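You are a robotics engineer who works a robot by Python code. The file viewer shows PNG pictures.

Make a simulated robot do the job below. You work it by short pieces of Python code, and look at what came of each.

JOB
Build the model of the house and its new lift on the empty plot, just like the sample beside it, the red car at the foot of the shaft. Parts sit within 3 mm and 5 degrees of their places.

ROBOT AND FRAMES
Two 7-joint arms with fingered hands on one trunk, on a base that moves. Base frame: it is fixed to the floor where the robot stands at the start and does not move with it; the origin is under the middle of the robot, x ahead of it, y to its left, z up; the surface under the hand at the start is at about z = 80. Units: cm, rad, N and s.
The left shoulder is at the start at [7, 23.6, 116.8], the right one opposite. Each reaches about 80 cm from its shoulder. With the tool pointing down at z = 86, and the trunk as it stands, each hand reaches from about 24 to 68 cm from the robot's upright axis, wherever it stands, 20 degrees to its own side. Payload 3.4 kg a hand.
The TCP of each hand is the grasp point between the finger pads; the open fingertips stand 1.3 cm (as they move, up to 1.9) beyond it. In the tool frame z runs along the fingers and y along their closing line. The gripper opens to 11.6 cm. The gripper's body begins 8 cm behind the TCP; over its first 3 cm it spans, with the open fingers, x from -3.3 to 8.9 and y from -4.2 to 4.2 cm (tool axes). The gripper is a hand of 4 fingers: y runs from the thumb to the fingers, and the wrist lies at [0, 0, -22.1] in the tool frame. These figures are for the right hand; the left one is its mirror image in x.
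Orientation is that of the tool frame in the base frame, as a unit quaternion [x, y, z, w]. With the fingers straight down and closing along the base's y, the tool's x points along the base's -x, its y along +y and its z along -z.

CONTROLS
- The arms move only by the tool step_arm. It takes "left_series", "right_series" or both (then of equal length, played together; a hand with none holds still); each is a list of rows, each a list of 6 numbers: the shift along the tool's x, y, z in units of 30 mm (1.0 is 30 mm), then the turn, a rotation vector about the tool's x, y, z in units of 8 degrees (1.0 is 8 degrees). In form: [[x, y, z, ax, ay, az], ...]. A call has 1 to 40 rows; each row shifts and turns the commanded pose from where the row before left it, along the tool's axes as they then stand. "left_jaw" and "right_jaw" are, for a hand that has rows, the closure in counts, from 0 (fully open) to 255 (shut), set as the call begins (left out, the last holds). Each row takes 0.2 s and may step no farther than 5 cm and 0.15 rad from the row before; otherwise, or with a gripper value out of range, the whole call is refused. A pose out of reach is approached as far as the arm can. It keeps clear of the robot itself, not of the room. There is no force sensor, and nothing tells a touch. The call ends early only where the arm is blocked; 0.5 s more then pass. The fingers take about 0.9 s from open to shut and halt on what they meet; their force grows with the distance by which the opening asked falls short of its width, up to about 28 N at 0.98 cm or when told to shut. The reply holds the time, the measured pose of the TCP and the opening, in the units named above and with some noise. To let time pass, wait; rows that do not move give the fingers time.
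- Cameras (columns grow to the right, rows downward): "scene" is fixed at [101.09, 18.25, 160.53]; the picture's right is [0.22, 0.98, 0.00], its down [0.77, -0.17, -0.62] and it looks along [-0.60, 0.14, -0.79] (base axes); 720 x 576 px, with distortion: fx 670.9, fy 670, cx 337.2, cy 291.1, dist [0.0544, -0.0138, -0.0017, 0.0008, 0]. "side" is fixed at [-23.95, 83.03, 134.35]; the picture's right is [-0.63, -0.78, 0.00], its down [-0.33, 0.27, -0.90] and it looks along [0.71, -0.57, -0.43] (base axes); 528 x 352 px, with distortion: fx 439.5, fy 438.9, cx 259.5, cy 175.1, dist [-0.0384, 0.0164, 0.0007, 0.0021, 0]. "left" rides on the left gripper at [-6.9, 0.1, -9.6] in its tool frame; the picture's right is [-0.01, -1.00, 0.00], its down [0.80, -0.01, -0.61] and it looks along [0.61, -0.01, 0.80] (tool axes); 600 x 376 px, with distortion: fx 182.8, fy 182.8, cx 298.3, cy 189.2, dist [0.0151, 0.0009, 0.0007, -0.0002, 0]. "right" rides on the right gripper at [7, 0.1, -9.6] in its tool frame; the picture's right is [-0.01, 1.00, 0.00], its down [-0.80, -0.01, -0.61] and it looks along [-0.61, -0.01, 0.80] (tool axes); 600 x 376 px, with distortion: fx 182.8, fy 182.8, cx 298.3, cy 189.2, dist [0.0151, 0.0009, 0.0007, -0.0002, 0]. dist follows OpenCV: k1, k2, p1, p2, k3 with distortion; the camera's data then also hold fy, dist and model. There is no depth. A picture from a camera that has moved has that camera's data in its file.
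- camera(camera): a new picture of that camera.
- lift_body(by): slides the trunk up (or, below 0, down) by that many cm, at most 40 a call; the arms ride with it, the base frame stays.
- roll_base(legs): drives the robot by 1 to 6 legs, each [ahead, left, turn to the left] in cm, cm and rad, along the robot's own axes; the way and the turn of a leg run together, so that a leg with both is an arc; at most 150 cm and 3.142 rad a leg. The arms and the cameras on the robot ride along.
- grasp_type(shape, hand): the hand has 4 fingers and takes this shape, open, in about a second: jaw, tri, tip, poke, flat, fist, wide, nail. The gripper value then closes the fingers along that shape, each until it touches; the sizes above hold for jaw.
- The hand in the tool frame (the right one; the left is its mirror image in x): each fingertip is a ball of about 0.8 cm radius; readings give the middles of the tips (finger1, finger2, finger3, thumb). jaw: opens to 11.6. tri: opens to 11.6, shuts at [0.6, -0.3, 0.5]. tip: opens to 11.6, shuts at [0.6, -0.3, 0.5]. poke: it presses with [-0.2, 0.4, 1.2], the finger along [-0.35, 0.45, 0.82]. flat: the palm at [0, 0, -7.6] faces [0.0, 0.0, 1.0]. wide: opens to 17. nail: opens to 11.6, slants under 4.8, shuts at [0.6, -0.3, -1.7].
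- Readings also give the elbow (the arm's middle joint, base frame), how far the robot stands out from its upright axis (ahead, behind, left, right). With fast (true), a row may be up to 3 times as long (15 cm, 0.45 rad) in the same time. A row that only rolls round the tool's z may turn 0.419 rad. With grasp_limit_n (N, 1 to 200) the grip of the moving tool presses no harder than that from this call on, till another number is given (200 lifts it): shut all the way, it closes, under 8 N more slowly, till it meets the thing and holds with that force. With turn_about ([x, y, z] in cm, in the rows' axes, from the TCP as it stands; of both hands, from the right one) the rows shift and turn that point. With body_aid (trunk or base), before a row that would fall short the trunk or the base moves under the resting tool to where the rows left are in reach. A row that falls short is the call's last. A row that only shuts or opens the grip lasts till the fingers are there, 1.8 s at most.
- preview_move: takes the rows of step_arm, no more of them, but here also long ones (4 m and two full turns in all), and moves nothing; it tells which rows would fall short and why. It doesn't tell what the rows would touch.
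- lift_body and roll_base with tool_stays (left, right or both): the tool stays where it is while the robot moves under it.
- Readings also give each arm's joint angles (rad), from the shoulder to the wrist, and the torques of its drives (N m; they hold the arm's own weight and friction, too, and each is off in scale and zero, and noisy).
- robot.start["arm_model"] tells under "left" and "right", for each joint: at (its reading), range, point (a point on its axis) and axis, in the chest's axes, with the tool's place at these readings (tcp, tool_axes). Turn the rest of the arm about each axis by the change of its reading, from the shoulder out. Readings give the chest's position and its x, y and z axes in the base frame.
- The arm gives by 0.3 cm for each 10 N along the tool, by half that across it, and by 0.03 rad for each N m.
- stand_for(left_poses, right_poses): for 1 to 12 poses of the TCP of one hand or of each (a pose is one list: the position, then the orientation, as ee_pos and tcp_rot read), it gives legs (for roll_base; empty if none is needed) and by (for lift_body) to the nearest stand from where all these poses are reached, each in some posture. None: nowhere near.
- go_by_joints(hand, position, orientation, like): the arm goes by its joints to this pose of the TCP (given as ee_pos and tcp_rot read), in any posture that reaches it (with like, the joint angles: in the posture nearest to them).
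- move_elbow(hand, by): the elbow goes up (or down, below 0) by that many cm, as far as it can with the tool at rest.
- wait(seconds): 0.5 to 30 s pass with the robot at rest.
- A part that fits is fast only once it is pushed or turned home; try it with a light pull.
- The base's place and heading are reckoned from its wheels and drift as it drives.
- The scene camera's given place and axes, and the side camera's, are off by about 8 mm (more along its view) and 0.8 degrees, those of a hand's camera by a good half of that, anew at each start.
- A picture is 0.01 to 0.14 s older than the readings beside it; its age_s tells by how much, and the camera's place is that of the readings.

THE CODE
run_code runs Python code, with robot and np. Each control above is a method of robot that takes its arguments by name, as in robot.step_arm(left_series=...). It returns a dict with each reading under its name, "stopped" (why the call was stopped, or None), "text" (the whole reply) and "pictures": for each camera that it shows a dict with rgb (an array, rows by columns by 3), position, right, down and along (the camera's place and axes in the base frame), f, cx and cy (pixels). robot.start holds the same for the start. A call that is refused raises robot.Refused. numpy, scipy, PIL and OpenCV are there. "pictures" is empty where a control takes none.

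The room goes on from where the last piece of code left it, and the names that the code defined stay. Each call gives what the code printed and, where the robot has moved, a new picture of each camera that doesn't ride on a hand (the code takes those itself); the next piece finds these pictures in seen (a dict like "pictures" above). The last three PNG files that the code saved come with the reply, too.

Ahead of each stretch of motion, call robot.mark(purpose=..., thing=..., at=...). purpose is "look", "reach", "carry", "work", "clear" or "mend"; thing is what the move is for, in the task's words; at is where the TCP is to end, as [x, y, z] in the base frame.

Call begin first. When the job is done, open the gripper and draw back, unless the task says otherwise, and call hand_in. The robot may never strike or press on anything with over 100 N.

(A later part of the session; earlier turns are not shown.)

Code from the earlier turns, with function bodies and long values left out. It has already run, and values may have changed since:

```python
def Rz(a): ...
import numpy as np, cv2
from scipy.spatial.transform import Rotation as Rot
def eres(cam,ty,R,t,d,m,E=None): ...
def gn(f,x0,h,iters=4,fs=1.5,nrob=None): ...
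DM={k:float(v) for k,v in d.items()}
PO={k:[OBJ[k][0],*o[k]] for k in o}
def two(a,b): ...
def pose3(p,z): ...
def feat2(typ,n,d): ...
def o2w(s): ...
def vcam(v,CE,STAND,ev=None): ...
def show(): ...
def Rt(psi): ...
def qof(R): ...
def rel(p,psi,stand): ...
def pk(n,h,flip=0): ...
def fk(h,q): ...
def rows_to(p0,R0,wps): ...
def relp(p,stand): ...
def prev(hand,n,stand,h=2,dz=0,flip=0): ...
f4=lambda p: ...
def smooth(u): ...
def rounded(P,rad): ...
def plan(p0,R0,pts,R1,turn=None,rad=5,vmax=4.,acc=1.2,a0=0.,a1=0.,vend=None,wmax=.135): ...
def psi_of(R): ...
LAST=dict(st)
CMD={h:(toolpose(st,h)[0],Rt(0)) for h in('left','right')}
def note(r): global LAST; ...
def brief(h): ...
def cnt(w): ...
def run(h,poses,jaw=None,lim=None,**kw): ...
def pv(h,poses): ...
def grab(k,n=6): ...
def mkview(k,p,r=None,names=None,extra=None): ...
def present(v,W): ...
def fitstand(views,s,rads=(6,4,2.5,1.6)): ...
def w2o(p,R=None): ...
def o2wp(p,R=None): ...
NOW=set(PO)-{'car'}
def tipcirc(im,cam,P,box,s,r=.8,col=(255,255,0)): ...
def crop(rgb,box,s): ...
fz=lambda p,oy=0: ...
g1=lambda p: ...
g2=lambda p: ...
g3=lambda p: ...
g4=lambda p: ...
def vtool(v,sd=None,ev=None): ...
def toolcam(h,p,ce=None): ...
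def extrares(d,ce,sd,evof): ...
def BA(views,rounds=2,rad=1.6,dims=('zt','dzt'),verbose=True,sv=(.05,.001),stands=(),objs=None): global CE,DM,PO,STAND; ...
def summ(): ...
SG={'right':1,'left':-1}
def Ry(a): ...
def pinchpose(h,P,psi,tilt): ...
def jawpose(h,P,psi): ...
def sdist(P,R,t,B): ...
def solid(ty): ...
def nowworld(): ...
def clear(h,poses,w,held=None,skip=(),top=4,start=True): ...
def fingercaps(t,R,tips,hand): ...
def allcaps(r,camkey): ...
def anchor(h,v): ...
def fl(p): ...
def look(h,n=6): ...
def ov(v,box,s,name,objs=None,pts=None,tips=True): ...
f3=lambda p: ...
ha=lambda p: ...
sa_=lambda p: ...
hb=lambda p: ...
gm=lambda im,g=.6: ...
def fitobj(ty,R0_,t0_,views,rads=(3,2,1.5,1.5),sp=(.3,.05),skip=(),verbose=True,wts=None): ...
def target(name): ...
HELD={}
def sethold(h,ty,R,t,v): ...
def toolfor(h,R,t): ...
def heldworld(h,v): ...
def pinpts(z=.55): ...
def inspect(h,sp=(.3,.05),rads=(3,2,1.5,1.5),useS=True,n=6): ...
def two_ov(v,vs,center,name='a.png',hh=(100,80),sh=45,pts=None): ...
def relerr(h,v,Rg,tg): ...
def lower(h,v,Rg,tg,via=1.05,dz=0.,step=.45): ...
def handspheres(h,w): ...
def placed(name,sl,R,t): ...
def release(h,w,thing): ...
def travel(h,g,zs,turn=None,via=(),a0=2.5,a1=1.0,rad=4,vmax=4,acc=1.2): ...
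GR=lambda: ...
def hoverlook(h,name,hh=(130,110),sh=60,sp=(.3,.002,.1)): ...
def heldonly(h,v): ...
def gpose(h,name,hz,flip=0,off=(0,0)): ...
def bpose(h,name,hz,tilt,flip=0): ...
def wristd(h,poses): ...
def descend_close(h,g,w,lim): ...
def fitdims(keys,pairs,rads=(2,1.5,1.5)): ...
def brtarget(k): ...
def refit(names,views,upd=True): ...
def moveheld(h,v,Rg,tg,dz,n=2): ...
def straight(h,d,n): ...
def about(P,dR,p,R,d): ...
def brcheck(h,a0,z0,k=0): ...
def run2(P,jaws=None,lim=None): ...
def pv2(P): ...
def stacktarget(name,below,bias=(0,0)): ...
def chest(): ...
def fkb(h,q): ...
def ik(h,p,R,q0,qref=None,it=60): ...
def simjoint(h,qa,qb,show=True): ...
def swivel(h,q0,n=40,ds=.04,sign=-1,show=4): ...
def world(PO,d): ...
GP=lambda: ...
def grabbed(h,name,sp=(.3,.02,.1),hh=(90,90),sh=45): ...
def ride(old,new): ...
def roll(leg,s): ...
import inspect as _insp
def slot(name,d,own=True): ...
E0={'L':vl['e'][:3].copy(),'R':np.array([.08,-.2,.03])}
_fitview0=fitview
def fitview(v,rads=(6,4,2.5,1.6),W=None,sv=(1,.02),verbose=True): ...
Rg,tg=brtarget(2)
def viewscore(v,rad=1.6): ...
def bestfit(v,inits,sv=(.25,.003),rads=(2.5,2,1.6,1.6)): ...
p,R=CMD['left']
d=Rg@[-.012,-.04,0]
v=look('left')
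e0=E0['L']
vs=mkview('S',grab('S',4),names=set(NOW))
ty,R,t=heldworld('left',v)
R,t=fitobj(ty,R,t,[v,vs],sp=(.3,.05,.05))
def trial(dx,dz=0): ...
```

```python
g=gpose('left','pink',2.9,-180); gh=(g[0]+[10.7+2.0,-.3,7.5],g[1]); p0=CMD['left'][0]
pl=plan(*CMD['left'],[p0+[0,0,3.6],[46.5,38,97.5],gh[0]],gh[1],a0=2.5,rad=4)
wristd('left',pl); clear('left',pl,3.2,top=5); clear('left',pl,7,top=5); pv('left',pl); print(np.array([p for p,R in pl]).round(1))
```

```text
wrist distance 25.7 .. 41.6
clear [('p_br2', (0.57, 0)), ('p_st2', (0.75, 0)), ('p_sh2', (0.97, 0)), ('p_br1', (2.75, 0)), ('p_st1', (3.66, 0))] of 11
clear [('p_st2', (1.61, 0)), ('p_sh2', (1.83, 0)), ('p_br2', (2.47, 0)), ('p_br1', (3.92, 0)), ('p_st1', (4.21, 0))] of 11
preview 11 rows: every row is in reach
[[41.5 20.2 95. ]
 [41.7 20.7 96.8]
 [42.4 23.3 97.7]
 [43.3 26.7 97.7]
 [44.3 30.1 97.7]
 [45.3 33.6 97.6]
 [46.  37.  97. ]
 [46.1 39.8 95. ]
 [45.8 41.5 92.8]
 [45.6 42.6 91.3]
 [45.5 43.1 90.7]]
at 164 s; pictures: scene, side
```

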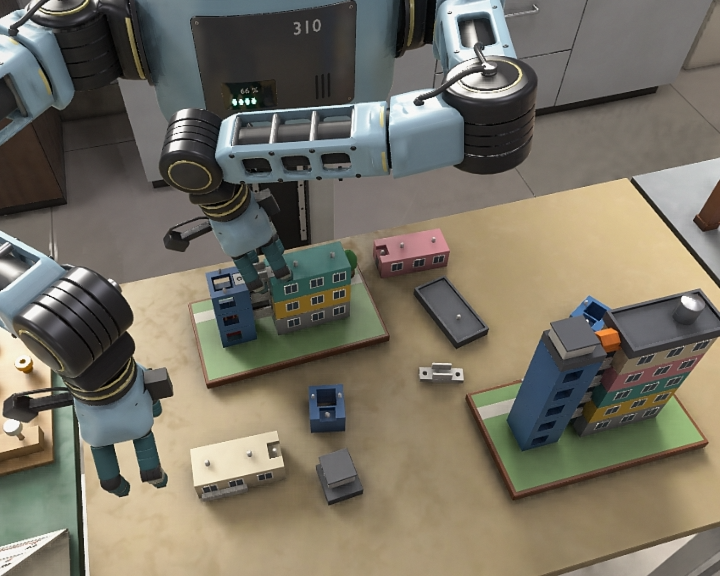

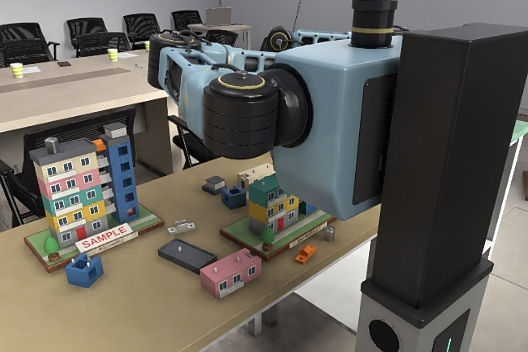

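```python
robot.mark(purpose='clear',thing='white bridge',at=fl(gh[0]))
run('left',pl,jaw=cnt(7))
robot.mark(purpose='reach',thing='pink storey',at=fl(g[0]))
roll([-10.7,0,0],3)
V3=[look('left'),look('right')]
fitstand(V3,3)
for q in V3: q['e']=np.full(6,1e-6); _fitview0(q,rads=(4,3,2,1.6,1.6),sv=(.25,.003)); E0[q['k']]=q['e'][:3].copy()
anchor('left',V3[0]); anchor('right',V3[1])
ov(V3[0],(0,0,600,376),3,'a.png'); ov(V3[1],(0,0,600,376),3,'b.png')
```

```text
left t 167.7 stop None pos [45.51 43.29 90.5 ] psi -88.9 err [-0.029  0.199 -0.215] [ 0.08 -0.08  0.01] w 6.96 
   q [1.564, 1.093, -1.733, 2.447, -1.707, 1.466, -1.754] elbow [36.44, 72.47, 116.12] chest [14.12, 25.93, 116.85]
rolled None [-10.6    0.07   0.03] -0.0012008783005499468 [3.32, 25.58, -0.011] 169.5
left t 169.5 stop None pos [34.87 43.43 90.46] psi -89.0 err [0. 0. 0.] [ 0.08 -0.08 -0.08] w 6.96 
   q [1.564, 1.093, -1.733, 2.445, -1.707, 1.466, -1.754] elbow [25.98, 72.28, 116.17] chest [3.52, 26.0, 116.88]
right t 169.5 stop None pos [54.44  3.46 95.95] psi 91.5 err [0. 0. 0.] [-0.08 -0.08  0.33] w 6.57 
   q [1.552, 0.819, -1.504, 1.614, -1.585, 1.623, 0.759] elbow [30.69, -15.98, 116.83] chest [3.52, 26.0, 116.88]
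6 [0.484 0.216 0.008] 1.49
4 [0.501 0.201 0.008] 1.08
2.5 [0.505 0.203 0.008] 0.82
1.6 [0.502 0.215 0.008] 0.72
view L e [ 0.023 -0.063  0.035] [0.1  0.06 0.07] med px 0.15 n 951
view R e [-0.148 -0.062  0.014] [ 0.1   0.05 -0.09] med px 0.18 n 299
at 170 s; pictures: scene, side, a.png, b.png
```

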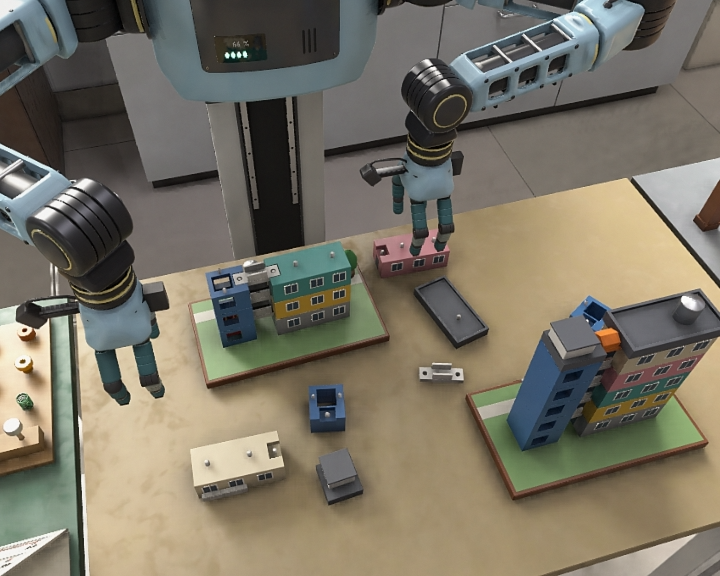

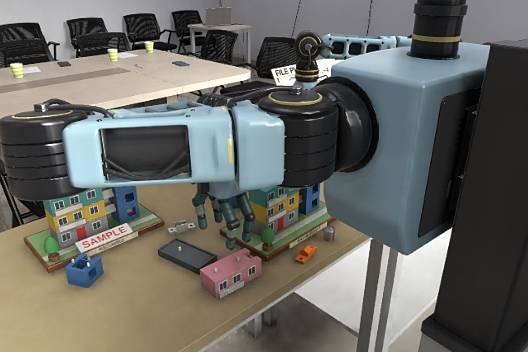

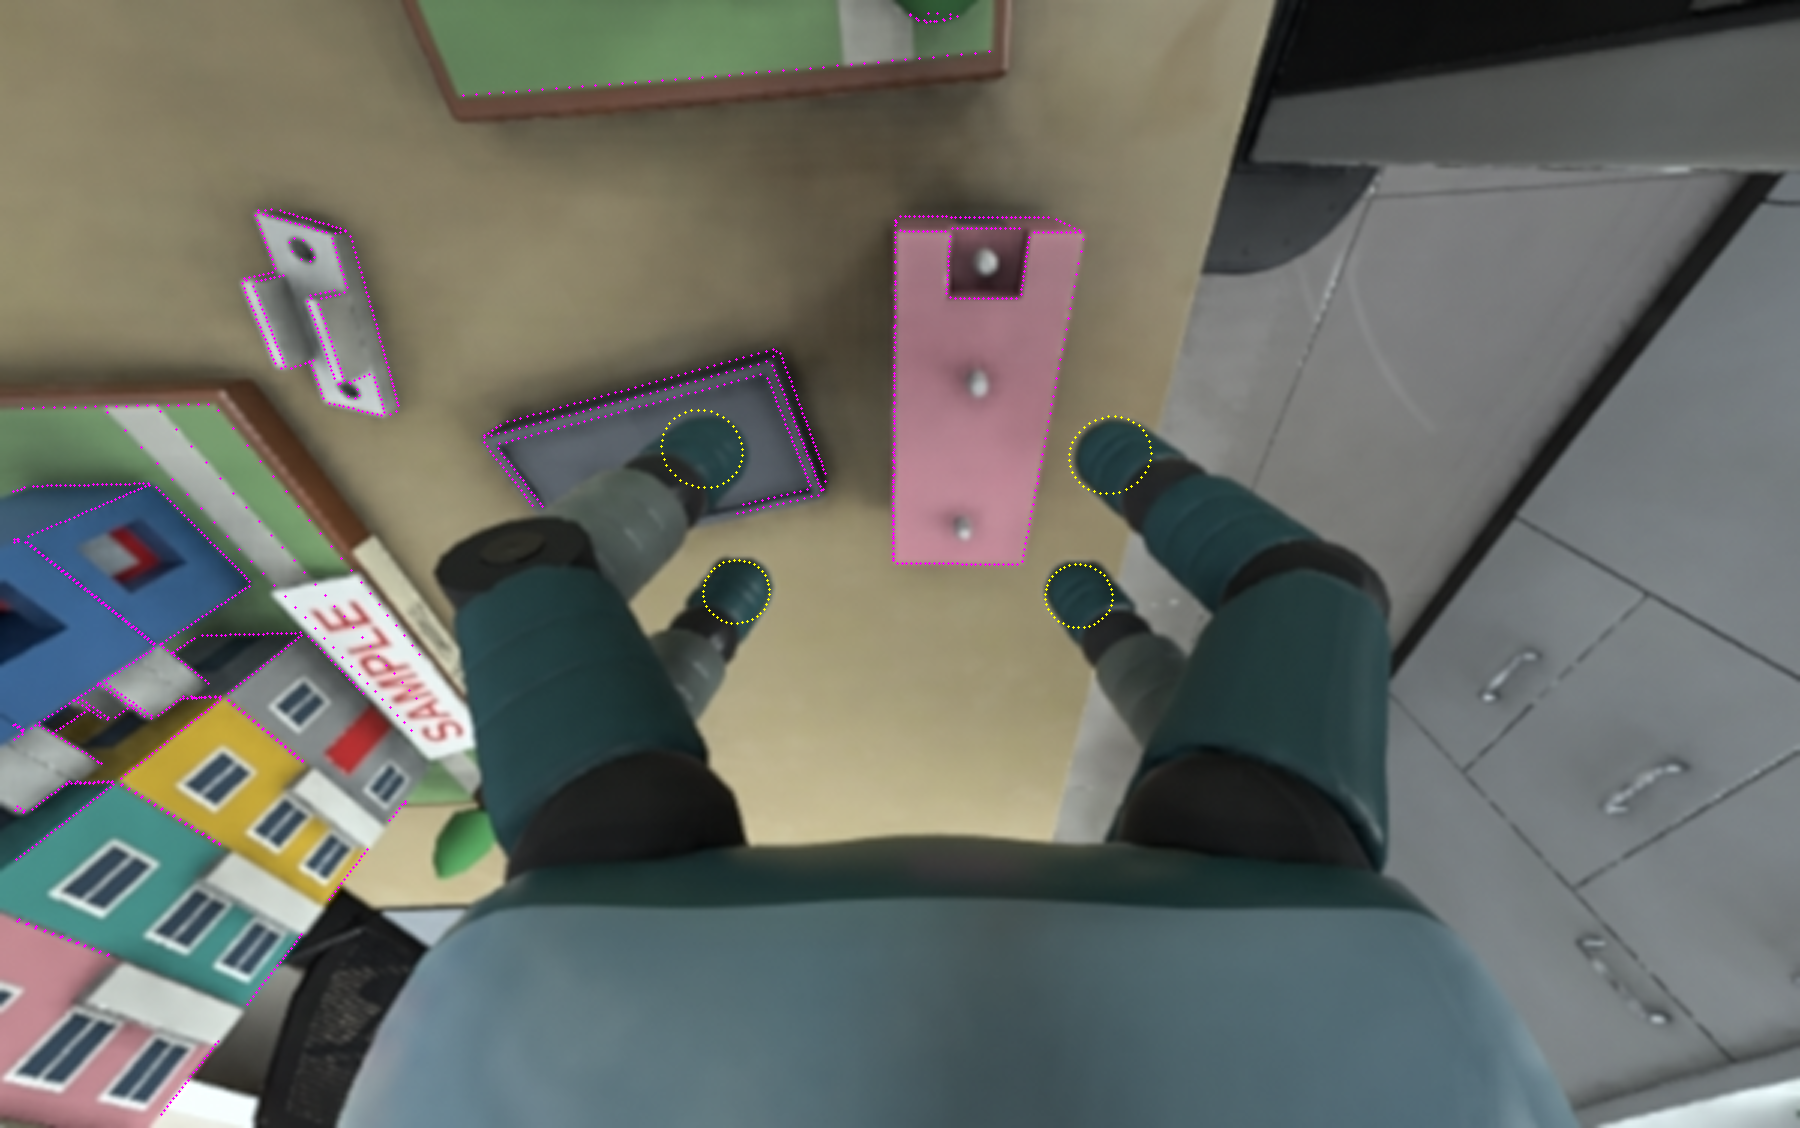

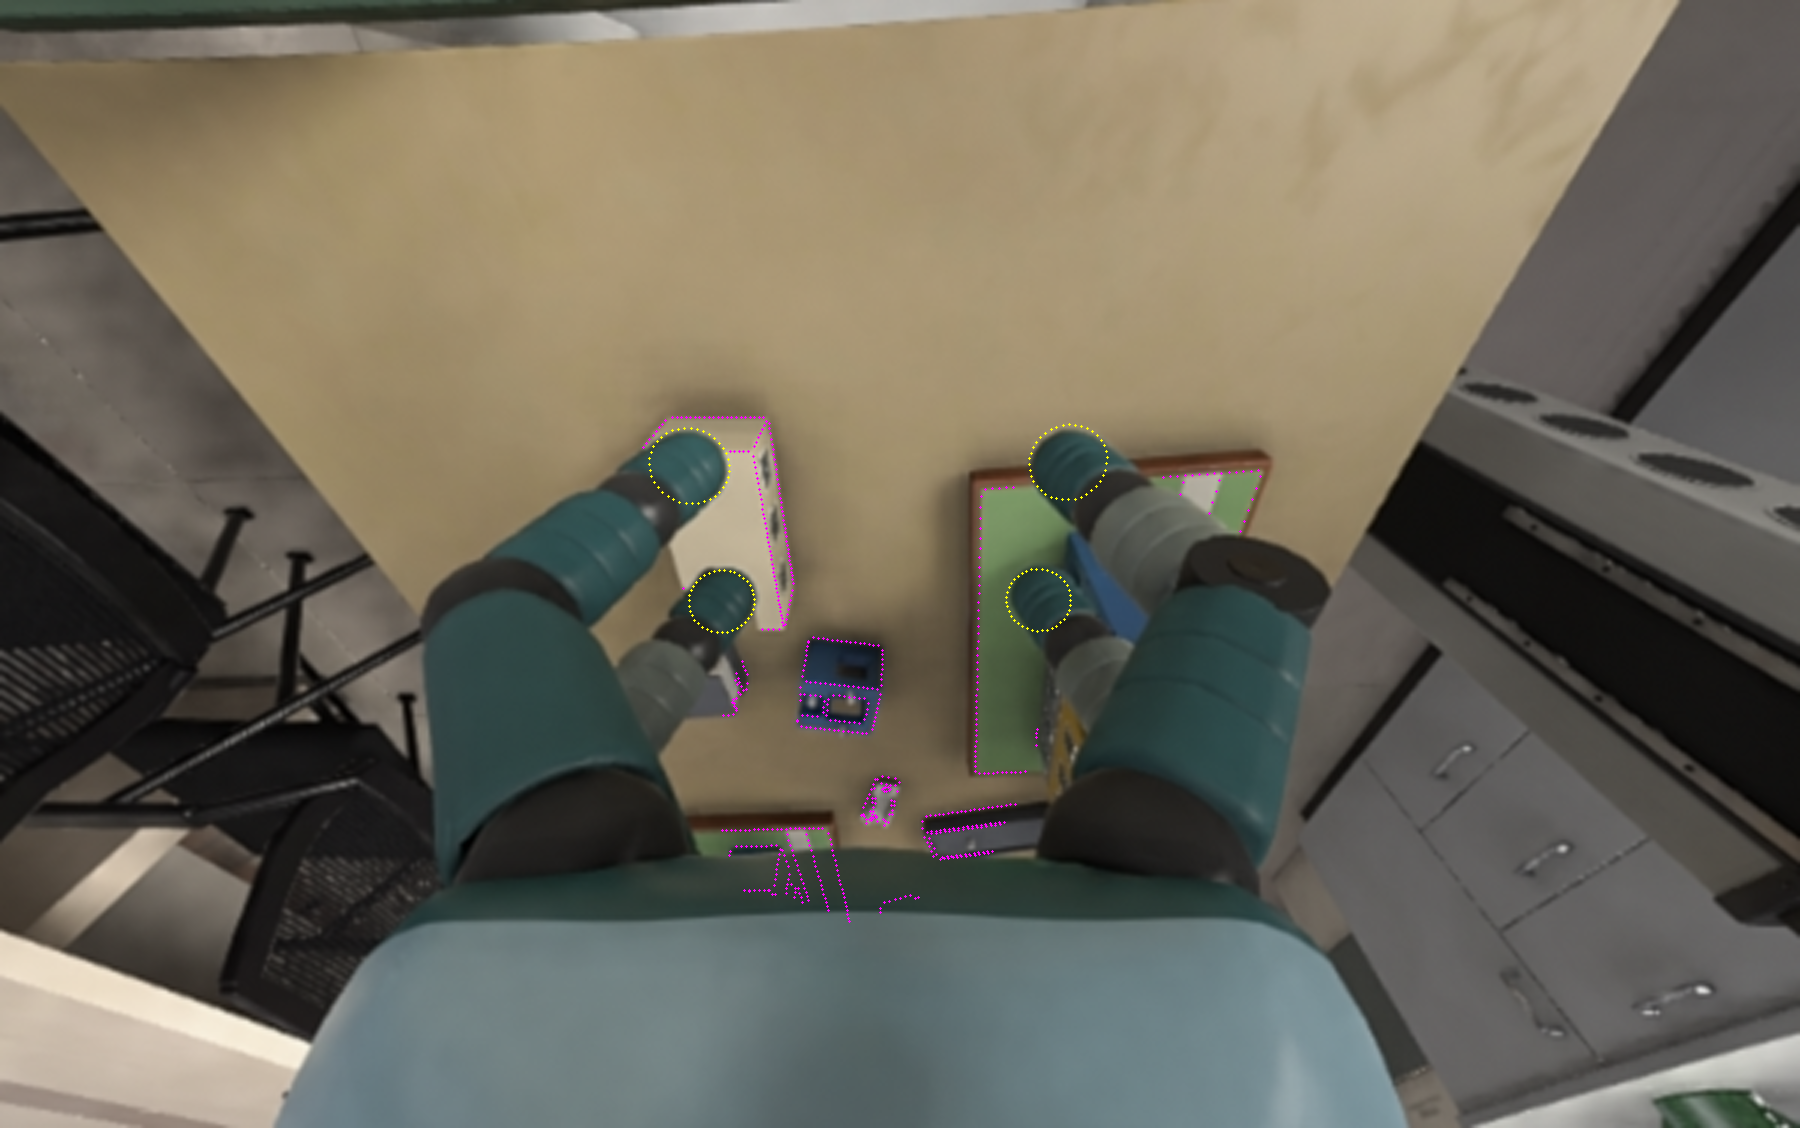

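```python
vs=mkview('S',grab('S',6),names=set(NOW)); VROOF=[V3[0],vs]
refit(['pink'],[V3[0],vs]); 
g=gpose('left','pink',2.9,-180)
poses=plan(*CMD['left'],[g[0]+[0,0,4.0],g[0]],g[1],acc=.9,rad=2.5)
wristd('left',poses); clear('left',poses,7,top=5); pv('left',poses); print(np.array([p for p,R in poses]).round(1))
```

```text
fit st t [32.983 44.072 79.612] yaw 1.5 tilt [-0.2 -0.2] shift [ 0.002  0.001 -0.02 ] [ 0.2 -0.2  0.1] n [250, 151] med 0.34 sd [0.006 0.006 0.01  0.085 0.097 0.051]
wrist distance 24.9 .. 26.0
clear [('pink', (1.0, 5)), ('roof', (1.06, 5)), ('table', (1.9, 5)), ('p_tree', (5.14, 5)), ('p_st2', (5.37, 5))] of 6
preview 6 rows: every row is in reach
[[34.6 43.5 90. ]
 [33.9 43.5 88.9]
 [33.1 43.6 87. ]
 [32.8 43.6 85.1]
 [32.8 43.6 83.8]
 [32.8 43.6 83.2]]
at 170 s; pictures: scene, side
```

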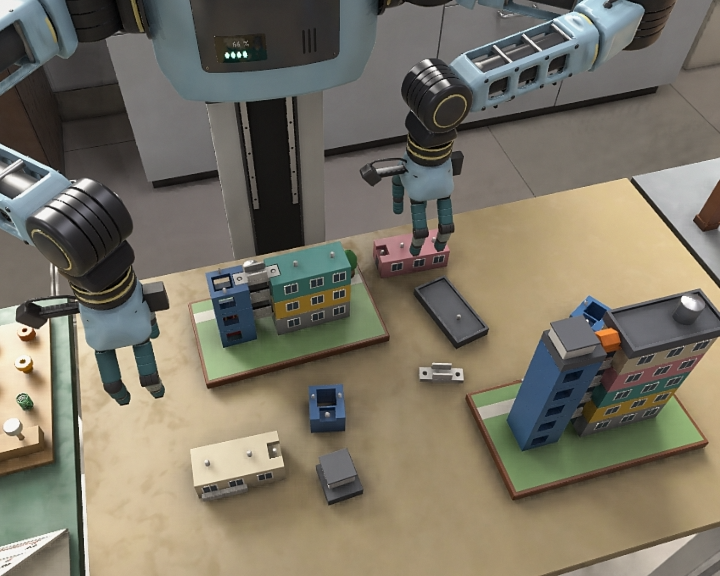

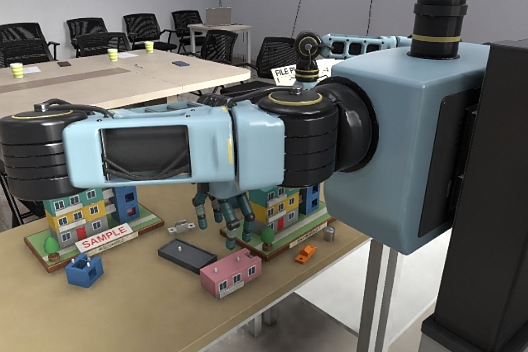

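```python
robot.mark(purpose='reach',thing='pink storey',at=fl(g[0]))
run('left',poses); r=run('left',[CMD['left']],jaw=255,lim=16); print(r['left_fingertips'])
v,vs=grabbed('left','pink',hh=(110,110),sh=60)
print(HELD['left'][2],np.degrees(Rot.from_matrix(HELD['left'][1]).as_euler('xyz')).round(1))
Rg,tg=stacktarget('st3','p_st2',bias=(0,.02))
gh=toolfor('left',Rg,tg+[0,0,1.9]); p0=CMD['left'][0]; zs=gh[0][2]+1.2
poses=plan(*CMD['left'],[p0+[0,0,3.5],[38.5,41.5,zs],[gh[0][0],gh[0][1],zs],gh[0]],gh[1],a0=3,a1=2,rad=4)
wristd('left',poses); clear('left',poses,5,held=HELD['left'],start=False,top=8); pv('left',poses)
print(np.array([p for p,R in poses]).round(1))
```

```text
left t 171.3 stop None pos [32.75 43.73 83.28] psi -89.0 err [-0.064  0.122  0.065] [ 0.08 -0.08 -0.08] w 6.96 
   q [1.393, 1.08, -1.868, 2.435, -1.983, 1.349, -1.7] elbow [25.5, 72.42, 113.41] chest [3.51, 25.78, 116.85]
left t 172.8 stop None pos [32.76 43.75 83.25] psi -89.0 err [-0.054  0.142  0.035] [ 0.   -0.16 -0.08] w 4.47 
   q [1.393, 1.08, -1.868, 2.435, -1.984, 1.349, -1.7] elbow [25.5, 72.42, 113.41] chest [3.53, 25.78, 116.85]
[[-1.93, 3.01, 0.42], [1.82, 3.07, 0.41], [1.93, -3.03, 0.39], [-1.92, -2.87, 0.34]]
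view L e [-0.022  0.088 -0.05 ] [-0.03  0.07 -0.06] med px 0.3 n 242
fit st t [32.904 44.107 79.591] yaw 1.5 tilt [ 0.3 -0.3] shift [-0.079  0.035 -0.041] [0.3 0.3 0. ] n [264, 117] med 0.52 sd [0.013 0.005 0.007 0.06  0.206 0.043]
[-0.007 -0.002  3.637] [-179.7   -0.4   89.9]
below is off by [0.035 0.023] yaw 0.07
wrist distance 24.9 .. 38.7
clear [('p_br2/part', (0.8, 10)), ('p_st2/part', (1.07, 10)), ('table/part', (1.54, 0)), ('roof/part', (2.89, 0)), ('roof', (2.92, 0)), ('plot/part', (3.07, 0)), ('table', (3.48, 0)), ('p_tree/part', (3.56, 2))] of 12
preview 12 rows: every row is in reach
[[32.7 43.7 84. ]
 [32.9 43.6 85.7]
 [33.6 43.3 88.5]
 [35.  42.8 91.8]
 [36.6 42.2 95.1]
 [38.1 41.  98.2]
 [39.1 37.7 99.4]
 [39.6 34.  99.4]
 [40.2 30.4 99.4]
 [40.6 27.6 99.3]
 [40.8 25.9 98.9]
 [40.9 25.7 98.2]]
at 173 s; pictures: scene, side, b.png
```

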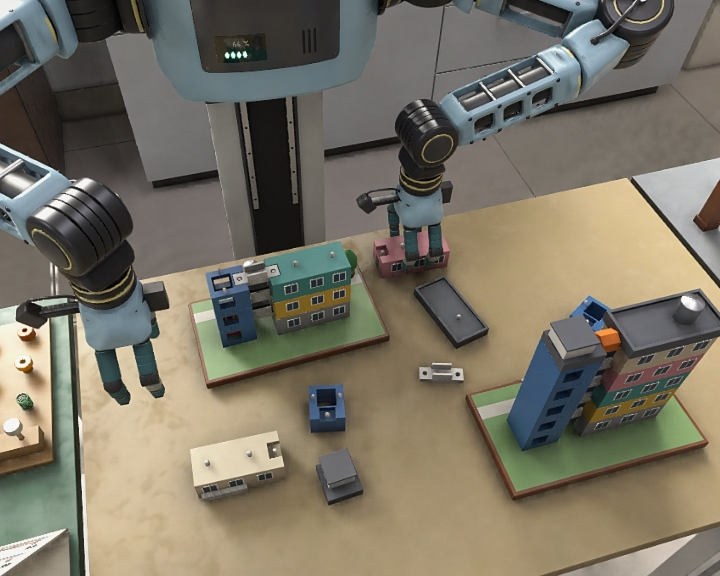

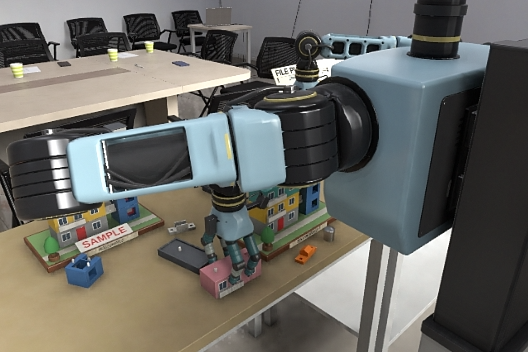

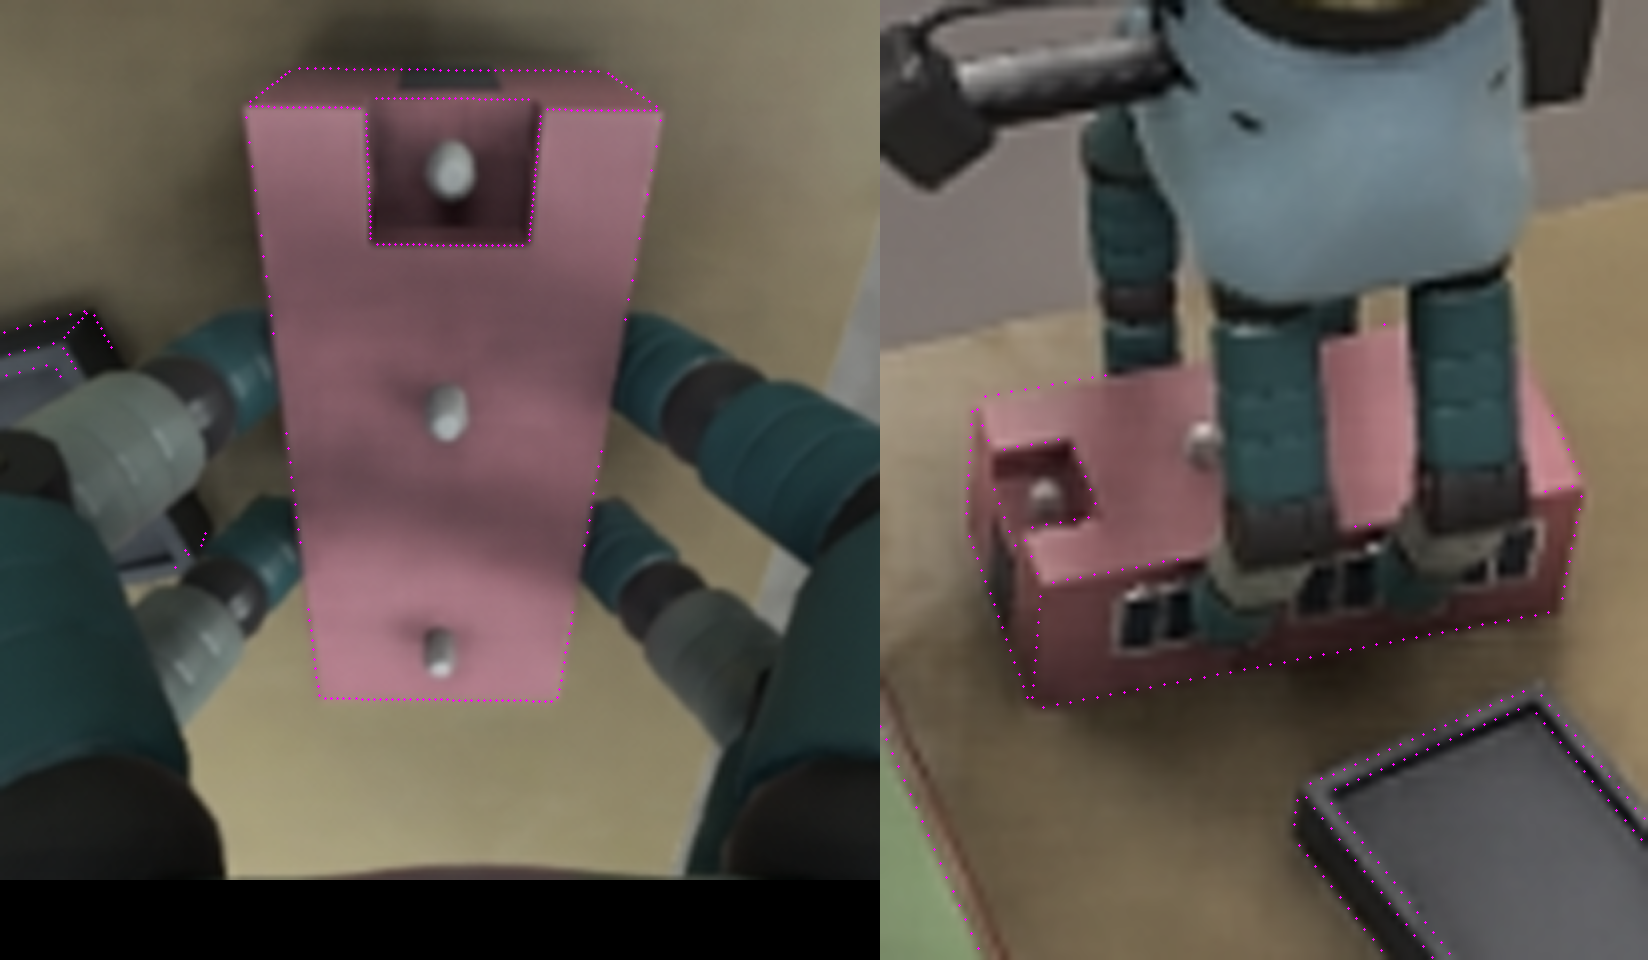

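```python
robot.mark(purpose='carry',thing='pink storey',at=fl(toolfor('left',Rg,tg)[0]))
run('left',poses)
def inspect2(h,sp=(.3,.05),rads=(3,2,1.5,1.5),wts=None):
    v=look(h,6); e0=E0[v['k']].copy(); v['e']=np.r_[e0,0,0,0]+1e-6; v['extra']={'held':heldworld(h,v)}
    _fitview0(v,rads=(4,3,2),sv=(.25,.003),verbose=False); e1=v['e'][:3].copy(); v['extra']={'held':heldworld(h,v)}
    bestfit(v,[e1,e1+[0,.13,0],e1-[0,.13,0],e0])
    vs=mkview('S',grab('S',6),names=set(NOW))
    ty,R,t=heldworld(h,v); R,t=fitobj(ty,R,t,[v,vs],sp=sp,rads=rads,wts=wts)
    v['extra']={'held':(ty,R,t)}; vs['extra']={'held':(ty,R,t)}; sethold(h,ty,R,t,v); return v,vs
v,vs=inspect2('left')
refit(['p_st2','p_sh2','p_br2'],[v,vs],upd=False)
relerr('left',v,Rg,tg); two_ov(v,vs,tg+[0,0,2.],hh=(110,110),sh=55)
```

```text
left t 176.1 stop None pos [40.89 25.5  98.24] psi -85.1 err [ 0.033 -0.196  0.011] [-0.12  0.13 -0.36] w 4.47 
   q [1.691, 0.354, -1.573, 1.897, -1.461, 1.564, -1.504] elbow [37.09, 56.3, 120.19] chest [3.57, 25.89, 117.0]
588 [ 0.022 -0.069  0.089] [0.05 0.25 0.05]
588 [ 0.022 -0.069  0.089] [0.05 0.25 0.05]
587 [ 0.022 -0.07   0.088] [0.05 0.25 0.05]
588 [ 0.022 -0.069  0.089] [0.05 0.25 0.05]
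fit st t [41.246 25.982 94.755] yaw 5.5 tilt [0.1 0.7] shift [ 0.011 -0.038  0.028] [-0.5 -0.1 -0. ] n [264, 128] med 0.51 sd [0.009 0.004 0.006 0.052 0.154 0.042]
fit st t [41.222 26.19  88.971] yaw 5.8 tilt [0.1 0. ] shift [ 0.007 -0.013  0.099] [-0.   0.1 -0.1] n [50, 114] med 0.35 sd [0.022 0.007 0.029 0.097 0.148 0.107]
fit sh t [42.33  15.198 88.931] yaw 5.3 tilt [-0.2 -0.4] shift [ 0.04  -0.012  0.059] [ 0.4 -0.2 -0.1] n [54, 164] med 0.5 sd [0.011 0.007 0.013 0.11  0.14  0.12 ]
fit br t [41.902 19.193 91.923] yaw 5.9 tilt [0.  0.1] shift [-0.023 -0.007  0.051] [-0.1  0.   0.5] n [155, 52] med 0.71 sd [0.006 0.008 0.015 0.159 0.161 0.149]
part vs seat (seat axes): d [ 0.039 -0.22   2.063] rot [-0.67  0.22 -0.3 ]
at 176 s; pictures: scene, side, a.png
```

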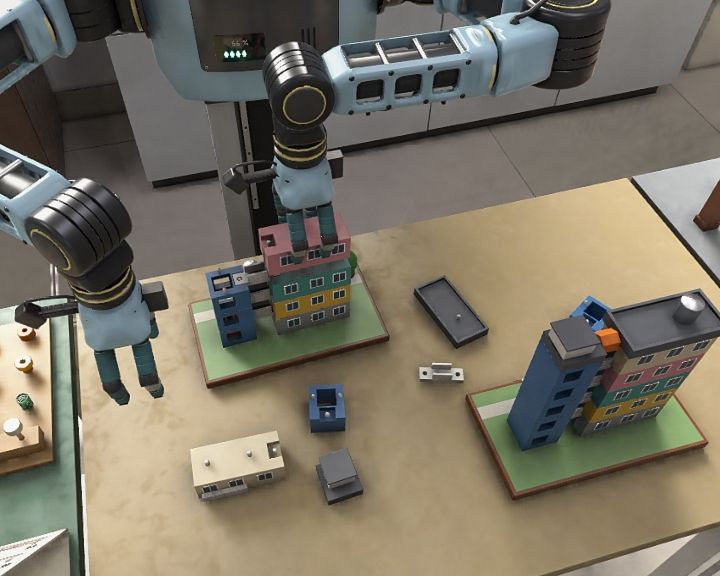

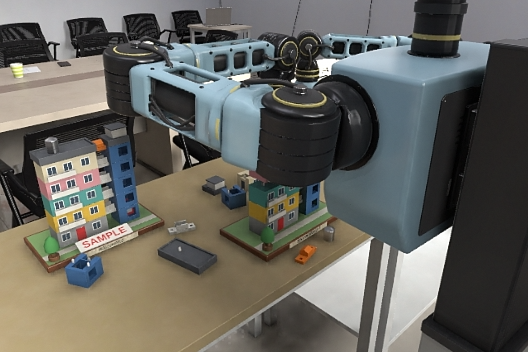

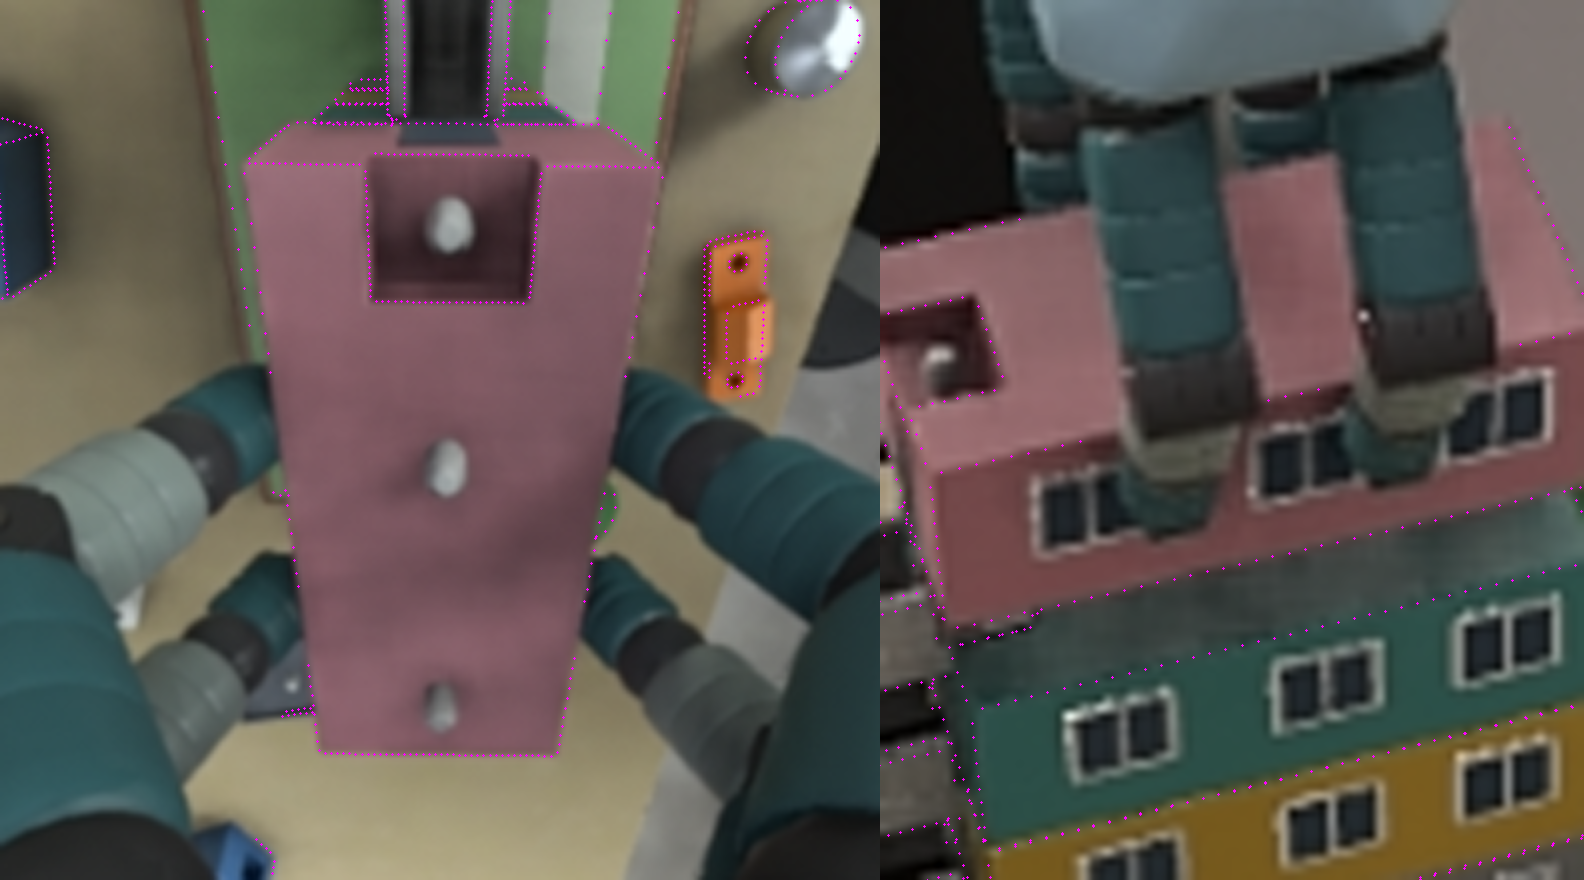

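```python
lower('left',v,Rg,tg+Rg@[0,.025,0],via=1.5,dz=-.13)
v,vs=inspect2('left')
relerr('left',v,Rg,tg); two_ov(v,vs,tg+[0,0,2.],hh=(110,110),sh=55)
```

```text
left t 177.4 stop None pos [40.8  25.81 96.99] psi -84.5 err [-0.053  0.083  0.818] [-0.11 -0.64  0.2 ] w 4.51 
   q [1.67, 0.358, -1.599, 1.906, -1.496, 1.546, -1.489] elbow [36.92, 56.02, 119.45] chest [3.39, 25.81, 117.03]
588 [0.001 0.086 0.081] [ 0.12  0.28 -0.03]
587 [0.001 0.087 0.081] [ 0.12  0.28 -0.03]
588 [0.003 0.082 0.085] [ 0.13  0.28 -0.03]
588 [0.005 0.064 0.087] [ 0.14  0.29 -0.  ]
fit st t [41.162 26.346 93.496] yaw 6.0 tilt [-0.2 -0.2] shift [0.018 0.011 0.093] [ 0.3 -0.  -0. ] n [250, 126] med 0.43 sd [0.009 0.003 0.006 0.05  0.154 0.043]
part vs seat (seat axes): d [-0.008  0.15   0.804] rot [ 0.13 -0.26  0.25]
at 177 s; pictures: scene, side, a.png
```

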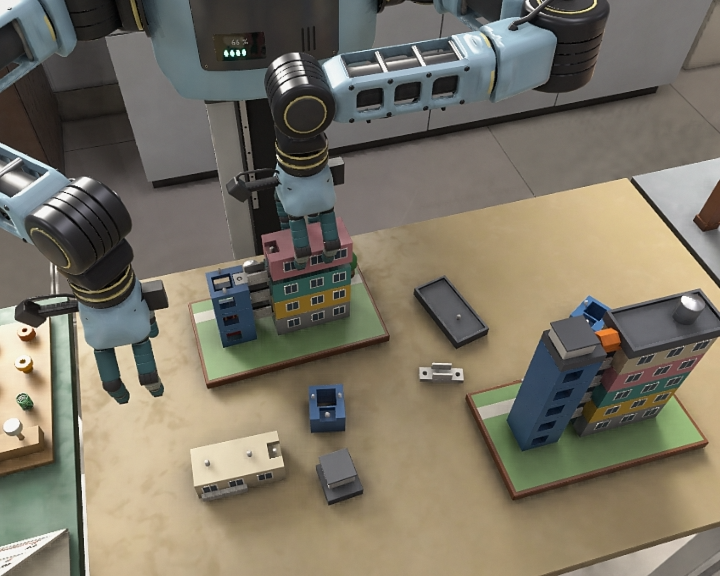

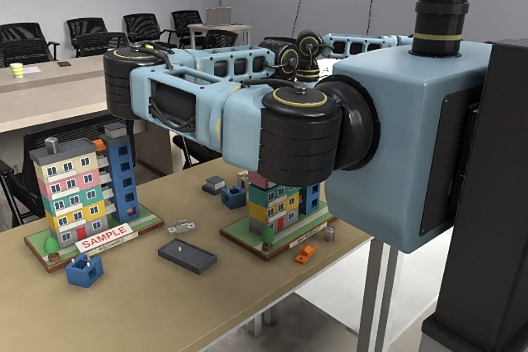

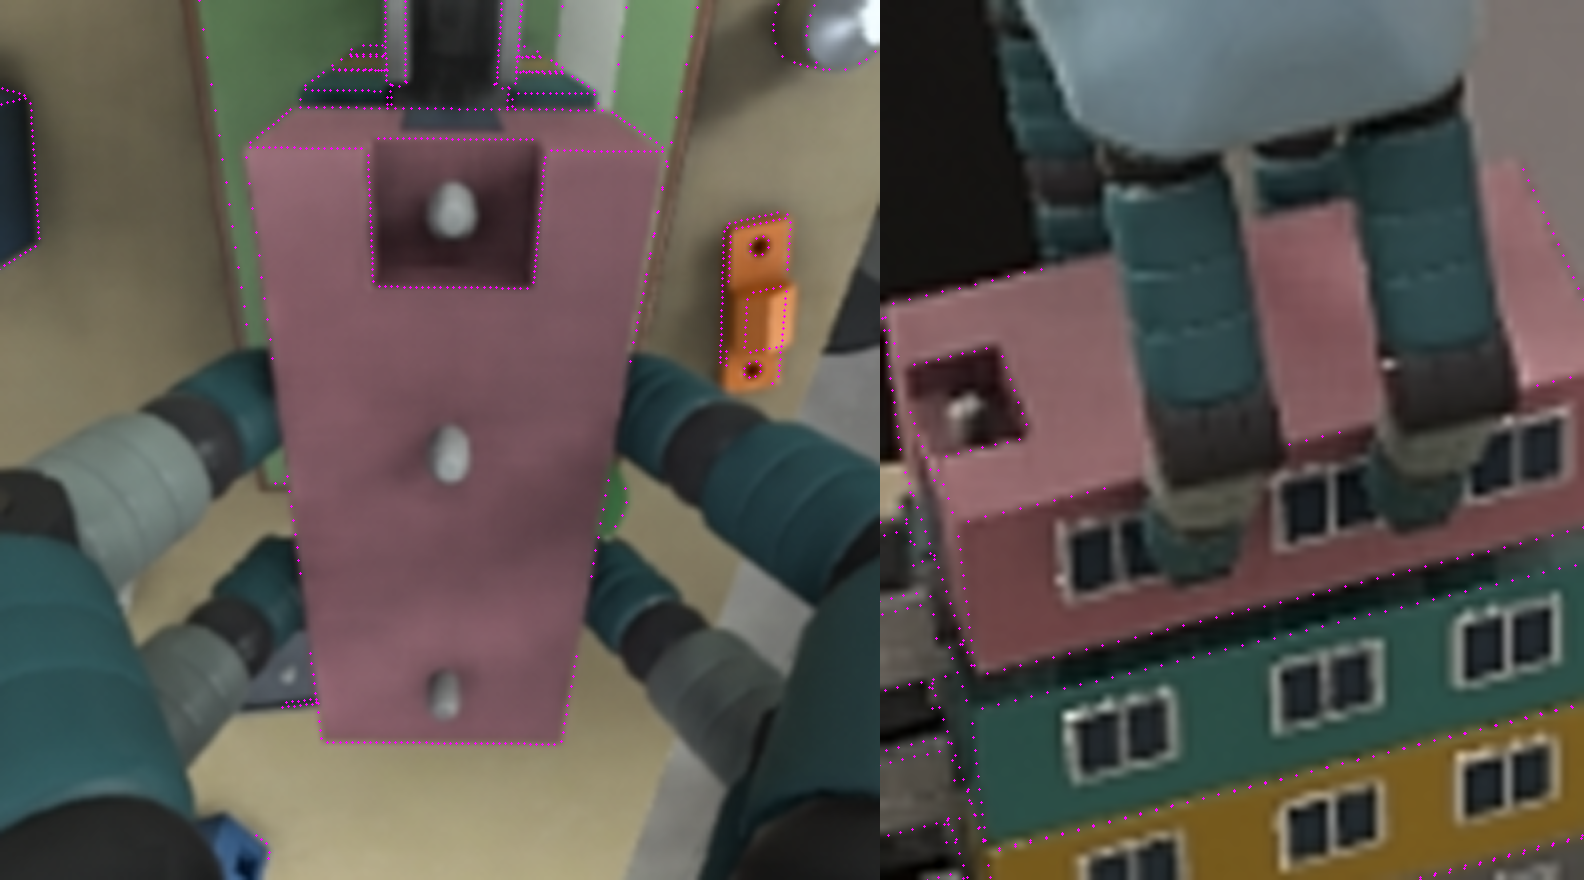

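```python
robot.mark(purpose='mend',thing='pink storey',at=fl(toolfor('left',Rg,tg)[0]))
print('actual - commanded',w2o(*vtool(v))[0]-CMD['left'][0])
p,R=CMD['left']; d=Rg@[0,-.09,0]
run('left',[(p+[0,0,.6],R),(p+[0,0,1.1],R),(p+d+[0,0,1.12],R)])
v,vs=inspect2('left')
print('actual - commanded',w2o(*vtool(v))[0]-CMD['left'][0])
refit(['p_st2'],[v,vs],upd=False)
relerr('left',v,Rg,tg); two_ov(v,vs,tg+[0,0,2.],hh=(110,110),sh=55)
```

```text
actual - commanded [-0.051  0.119  0.84 ]
left t 178.4 stop None pos [40.94 25.79 97.16] psi -84.3 err [ 0.078  0.153 -0.132] [-0.14 -0.15  0.36] w 4.51 
   q [1.676, 0.356, -1.592, 1.904, -1.484, 1.555, -1.489] elbow [37.2, 56.22, 119.81] chest [3.51, 25.89, 117.07]
569 [0.105 0.103 0.105] [ 0.06  0.28 -0.02]
568 [0.105 0.103 0.104] [ 0.06  0.28 -0.02]
570 [0.107 0.101 0.108] [ 0.07  0.28 -0.01]
568 [0.105 0.102 0.105] [ 0.07  0.28 -0.02]
fit st t [41.205 26.349 93.669] yaw 6.1 tilt [0.3 0.1] shift [-0.007 -0.014 -0.079] [-0.4  0.2  0. ] n [261, 126] med 0.41 sd [0.009 0.004 0.006 0.052 0.153 0.042]
actual - commanded [ 0.007  0.219 -0.027]
fit st t [41.209 26.193 88.929] yaw 6.1 tilt [ 0. -0.] shift [-0.006 -0.01   0.057] [0.  0.  0.2] n [50, 110] med 0.41 sd [0.016 0.006 0.021 0.095 0.137 0.105]
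part vs seat (seat axes): d [0.035 0.148 0.977] rot [-0.08  0.26  0.28]
at 178 s; pictures: scene, side, a.png
```

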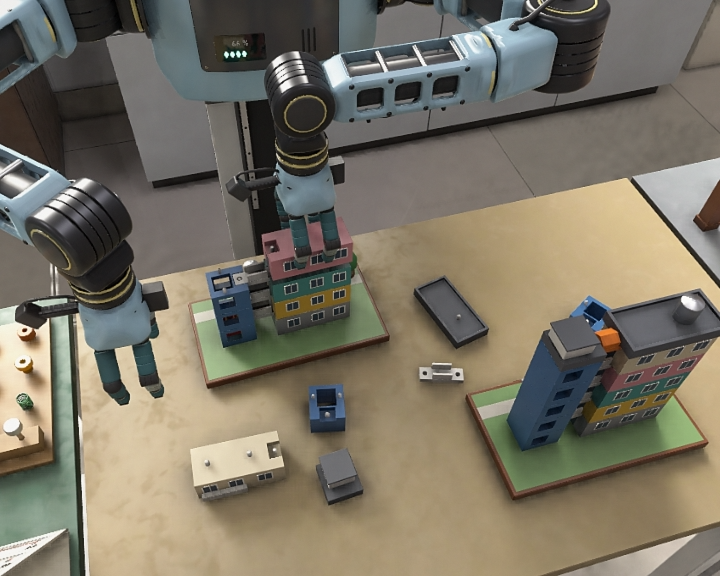

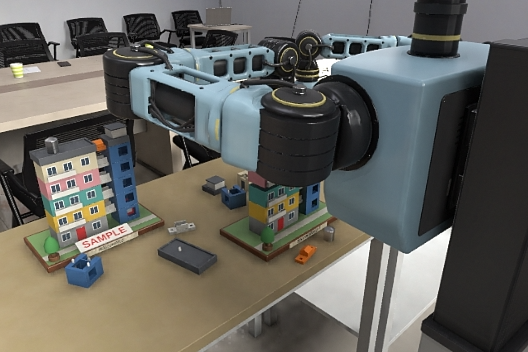

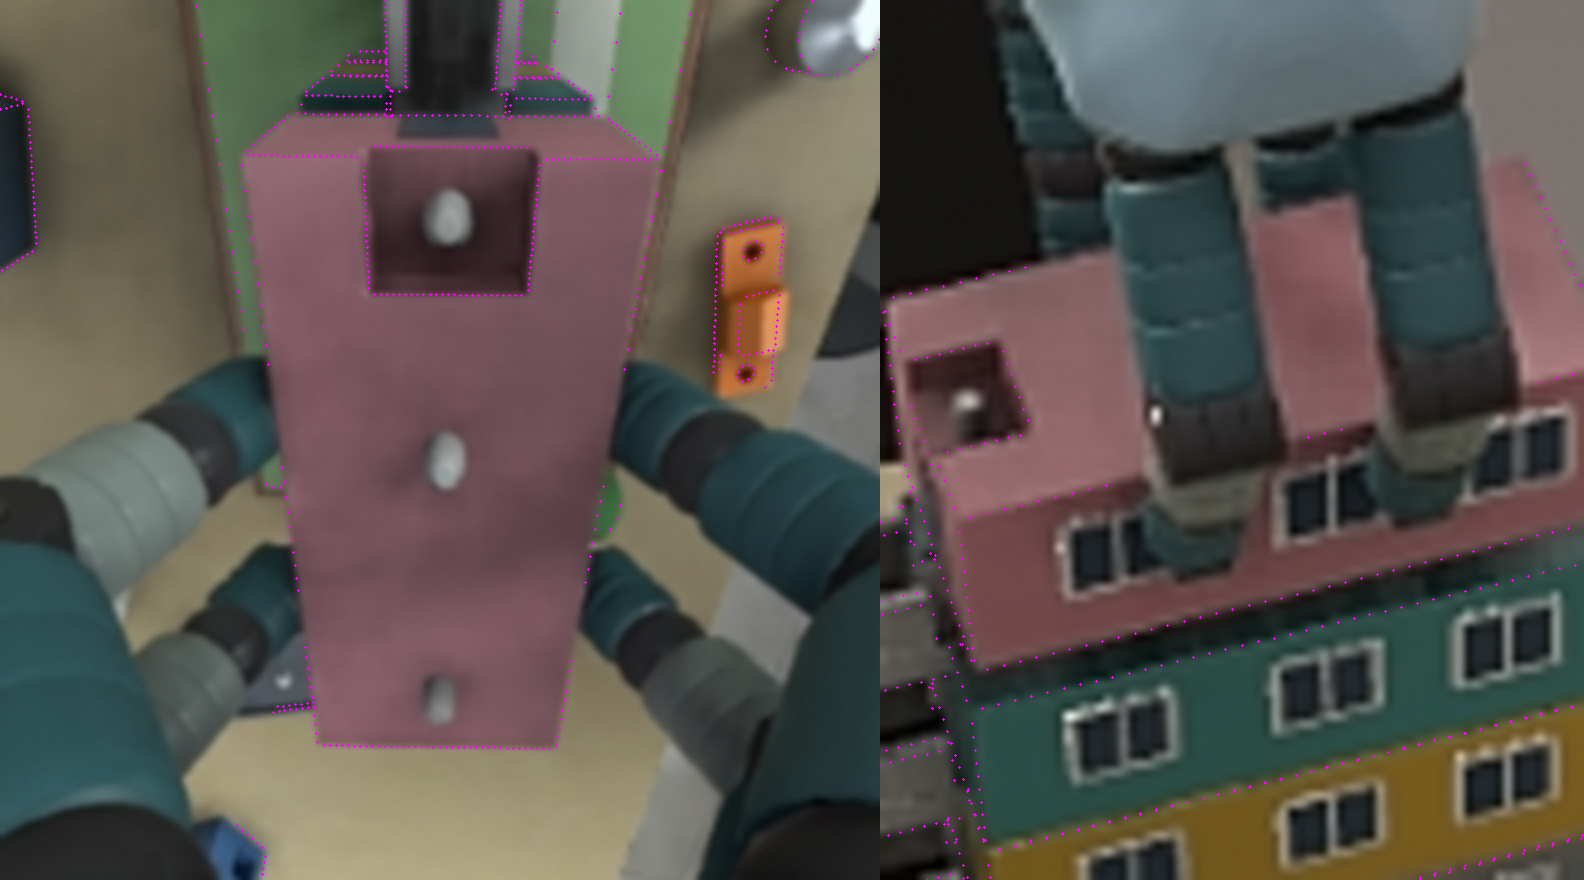

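```python
p,R=CMD['left']; d=Rg@[-.01,-.11,0]
run('left',[(p+d,R)])
v,vs=inspect2('left')
print('actual - commanded',w2o(*vtool(v))[0]-CMD['left'][0])
relerr('left',v,Rg,tg)
```

```text
left t 179.0 stop None pos [40.87 25.63 97.22] psi -84.3 err [ 0.007  0.103 -0.072] [-0.14 -0.15  0.36] w 4.51 
   q [1.676, 0.351, -1.592, 1.899, -1.484, 1.555, -1.487] elbow [37.0, 55.89, 119.75] chest [3.52, 25.88, 117.09]
572 [ 0.024 -0.043 -0.039] [0.03 0.31 0.04]
573 [ 0.024 -0.044 -0.039] [0.03 0.31 0.05]
571 [ 0.024 -0.041 -0.039] [0.03 0.31 0.04]
573 [ 0.024 -0.044 -0.039] [0.03 0.31 0.04]
fit st t [41.217 26.178 93.686] yaw 6.1 tilt [0.2 0.1] shift [-0.001  0.002  0.003] [ 0. -0.  0.] n [236, 123] med 0.47 sd [0.009 0.004 0.006 0.055 0.154 0.044]
actual - commanded [ 0.018  0.156 -0.013]
part vs seat (seat axes): d [ 0.03  -0.022  0.994] rot [-0.06  0.24  0.35]
at 179 s; pictures: scene, side
```

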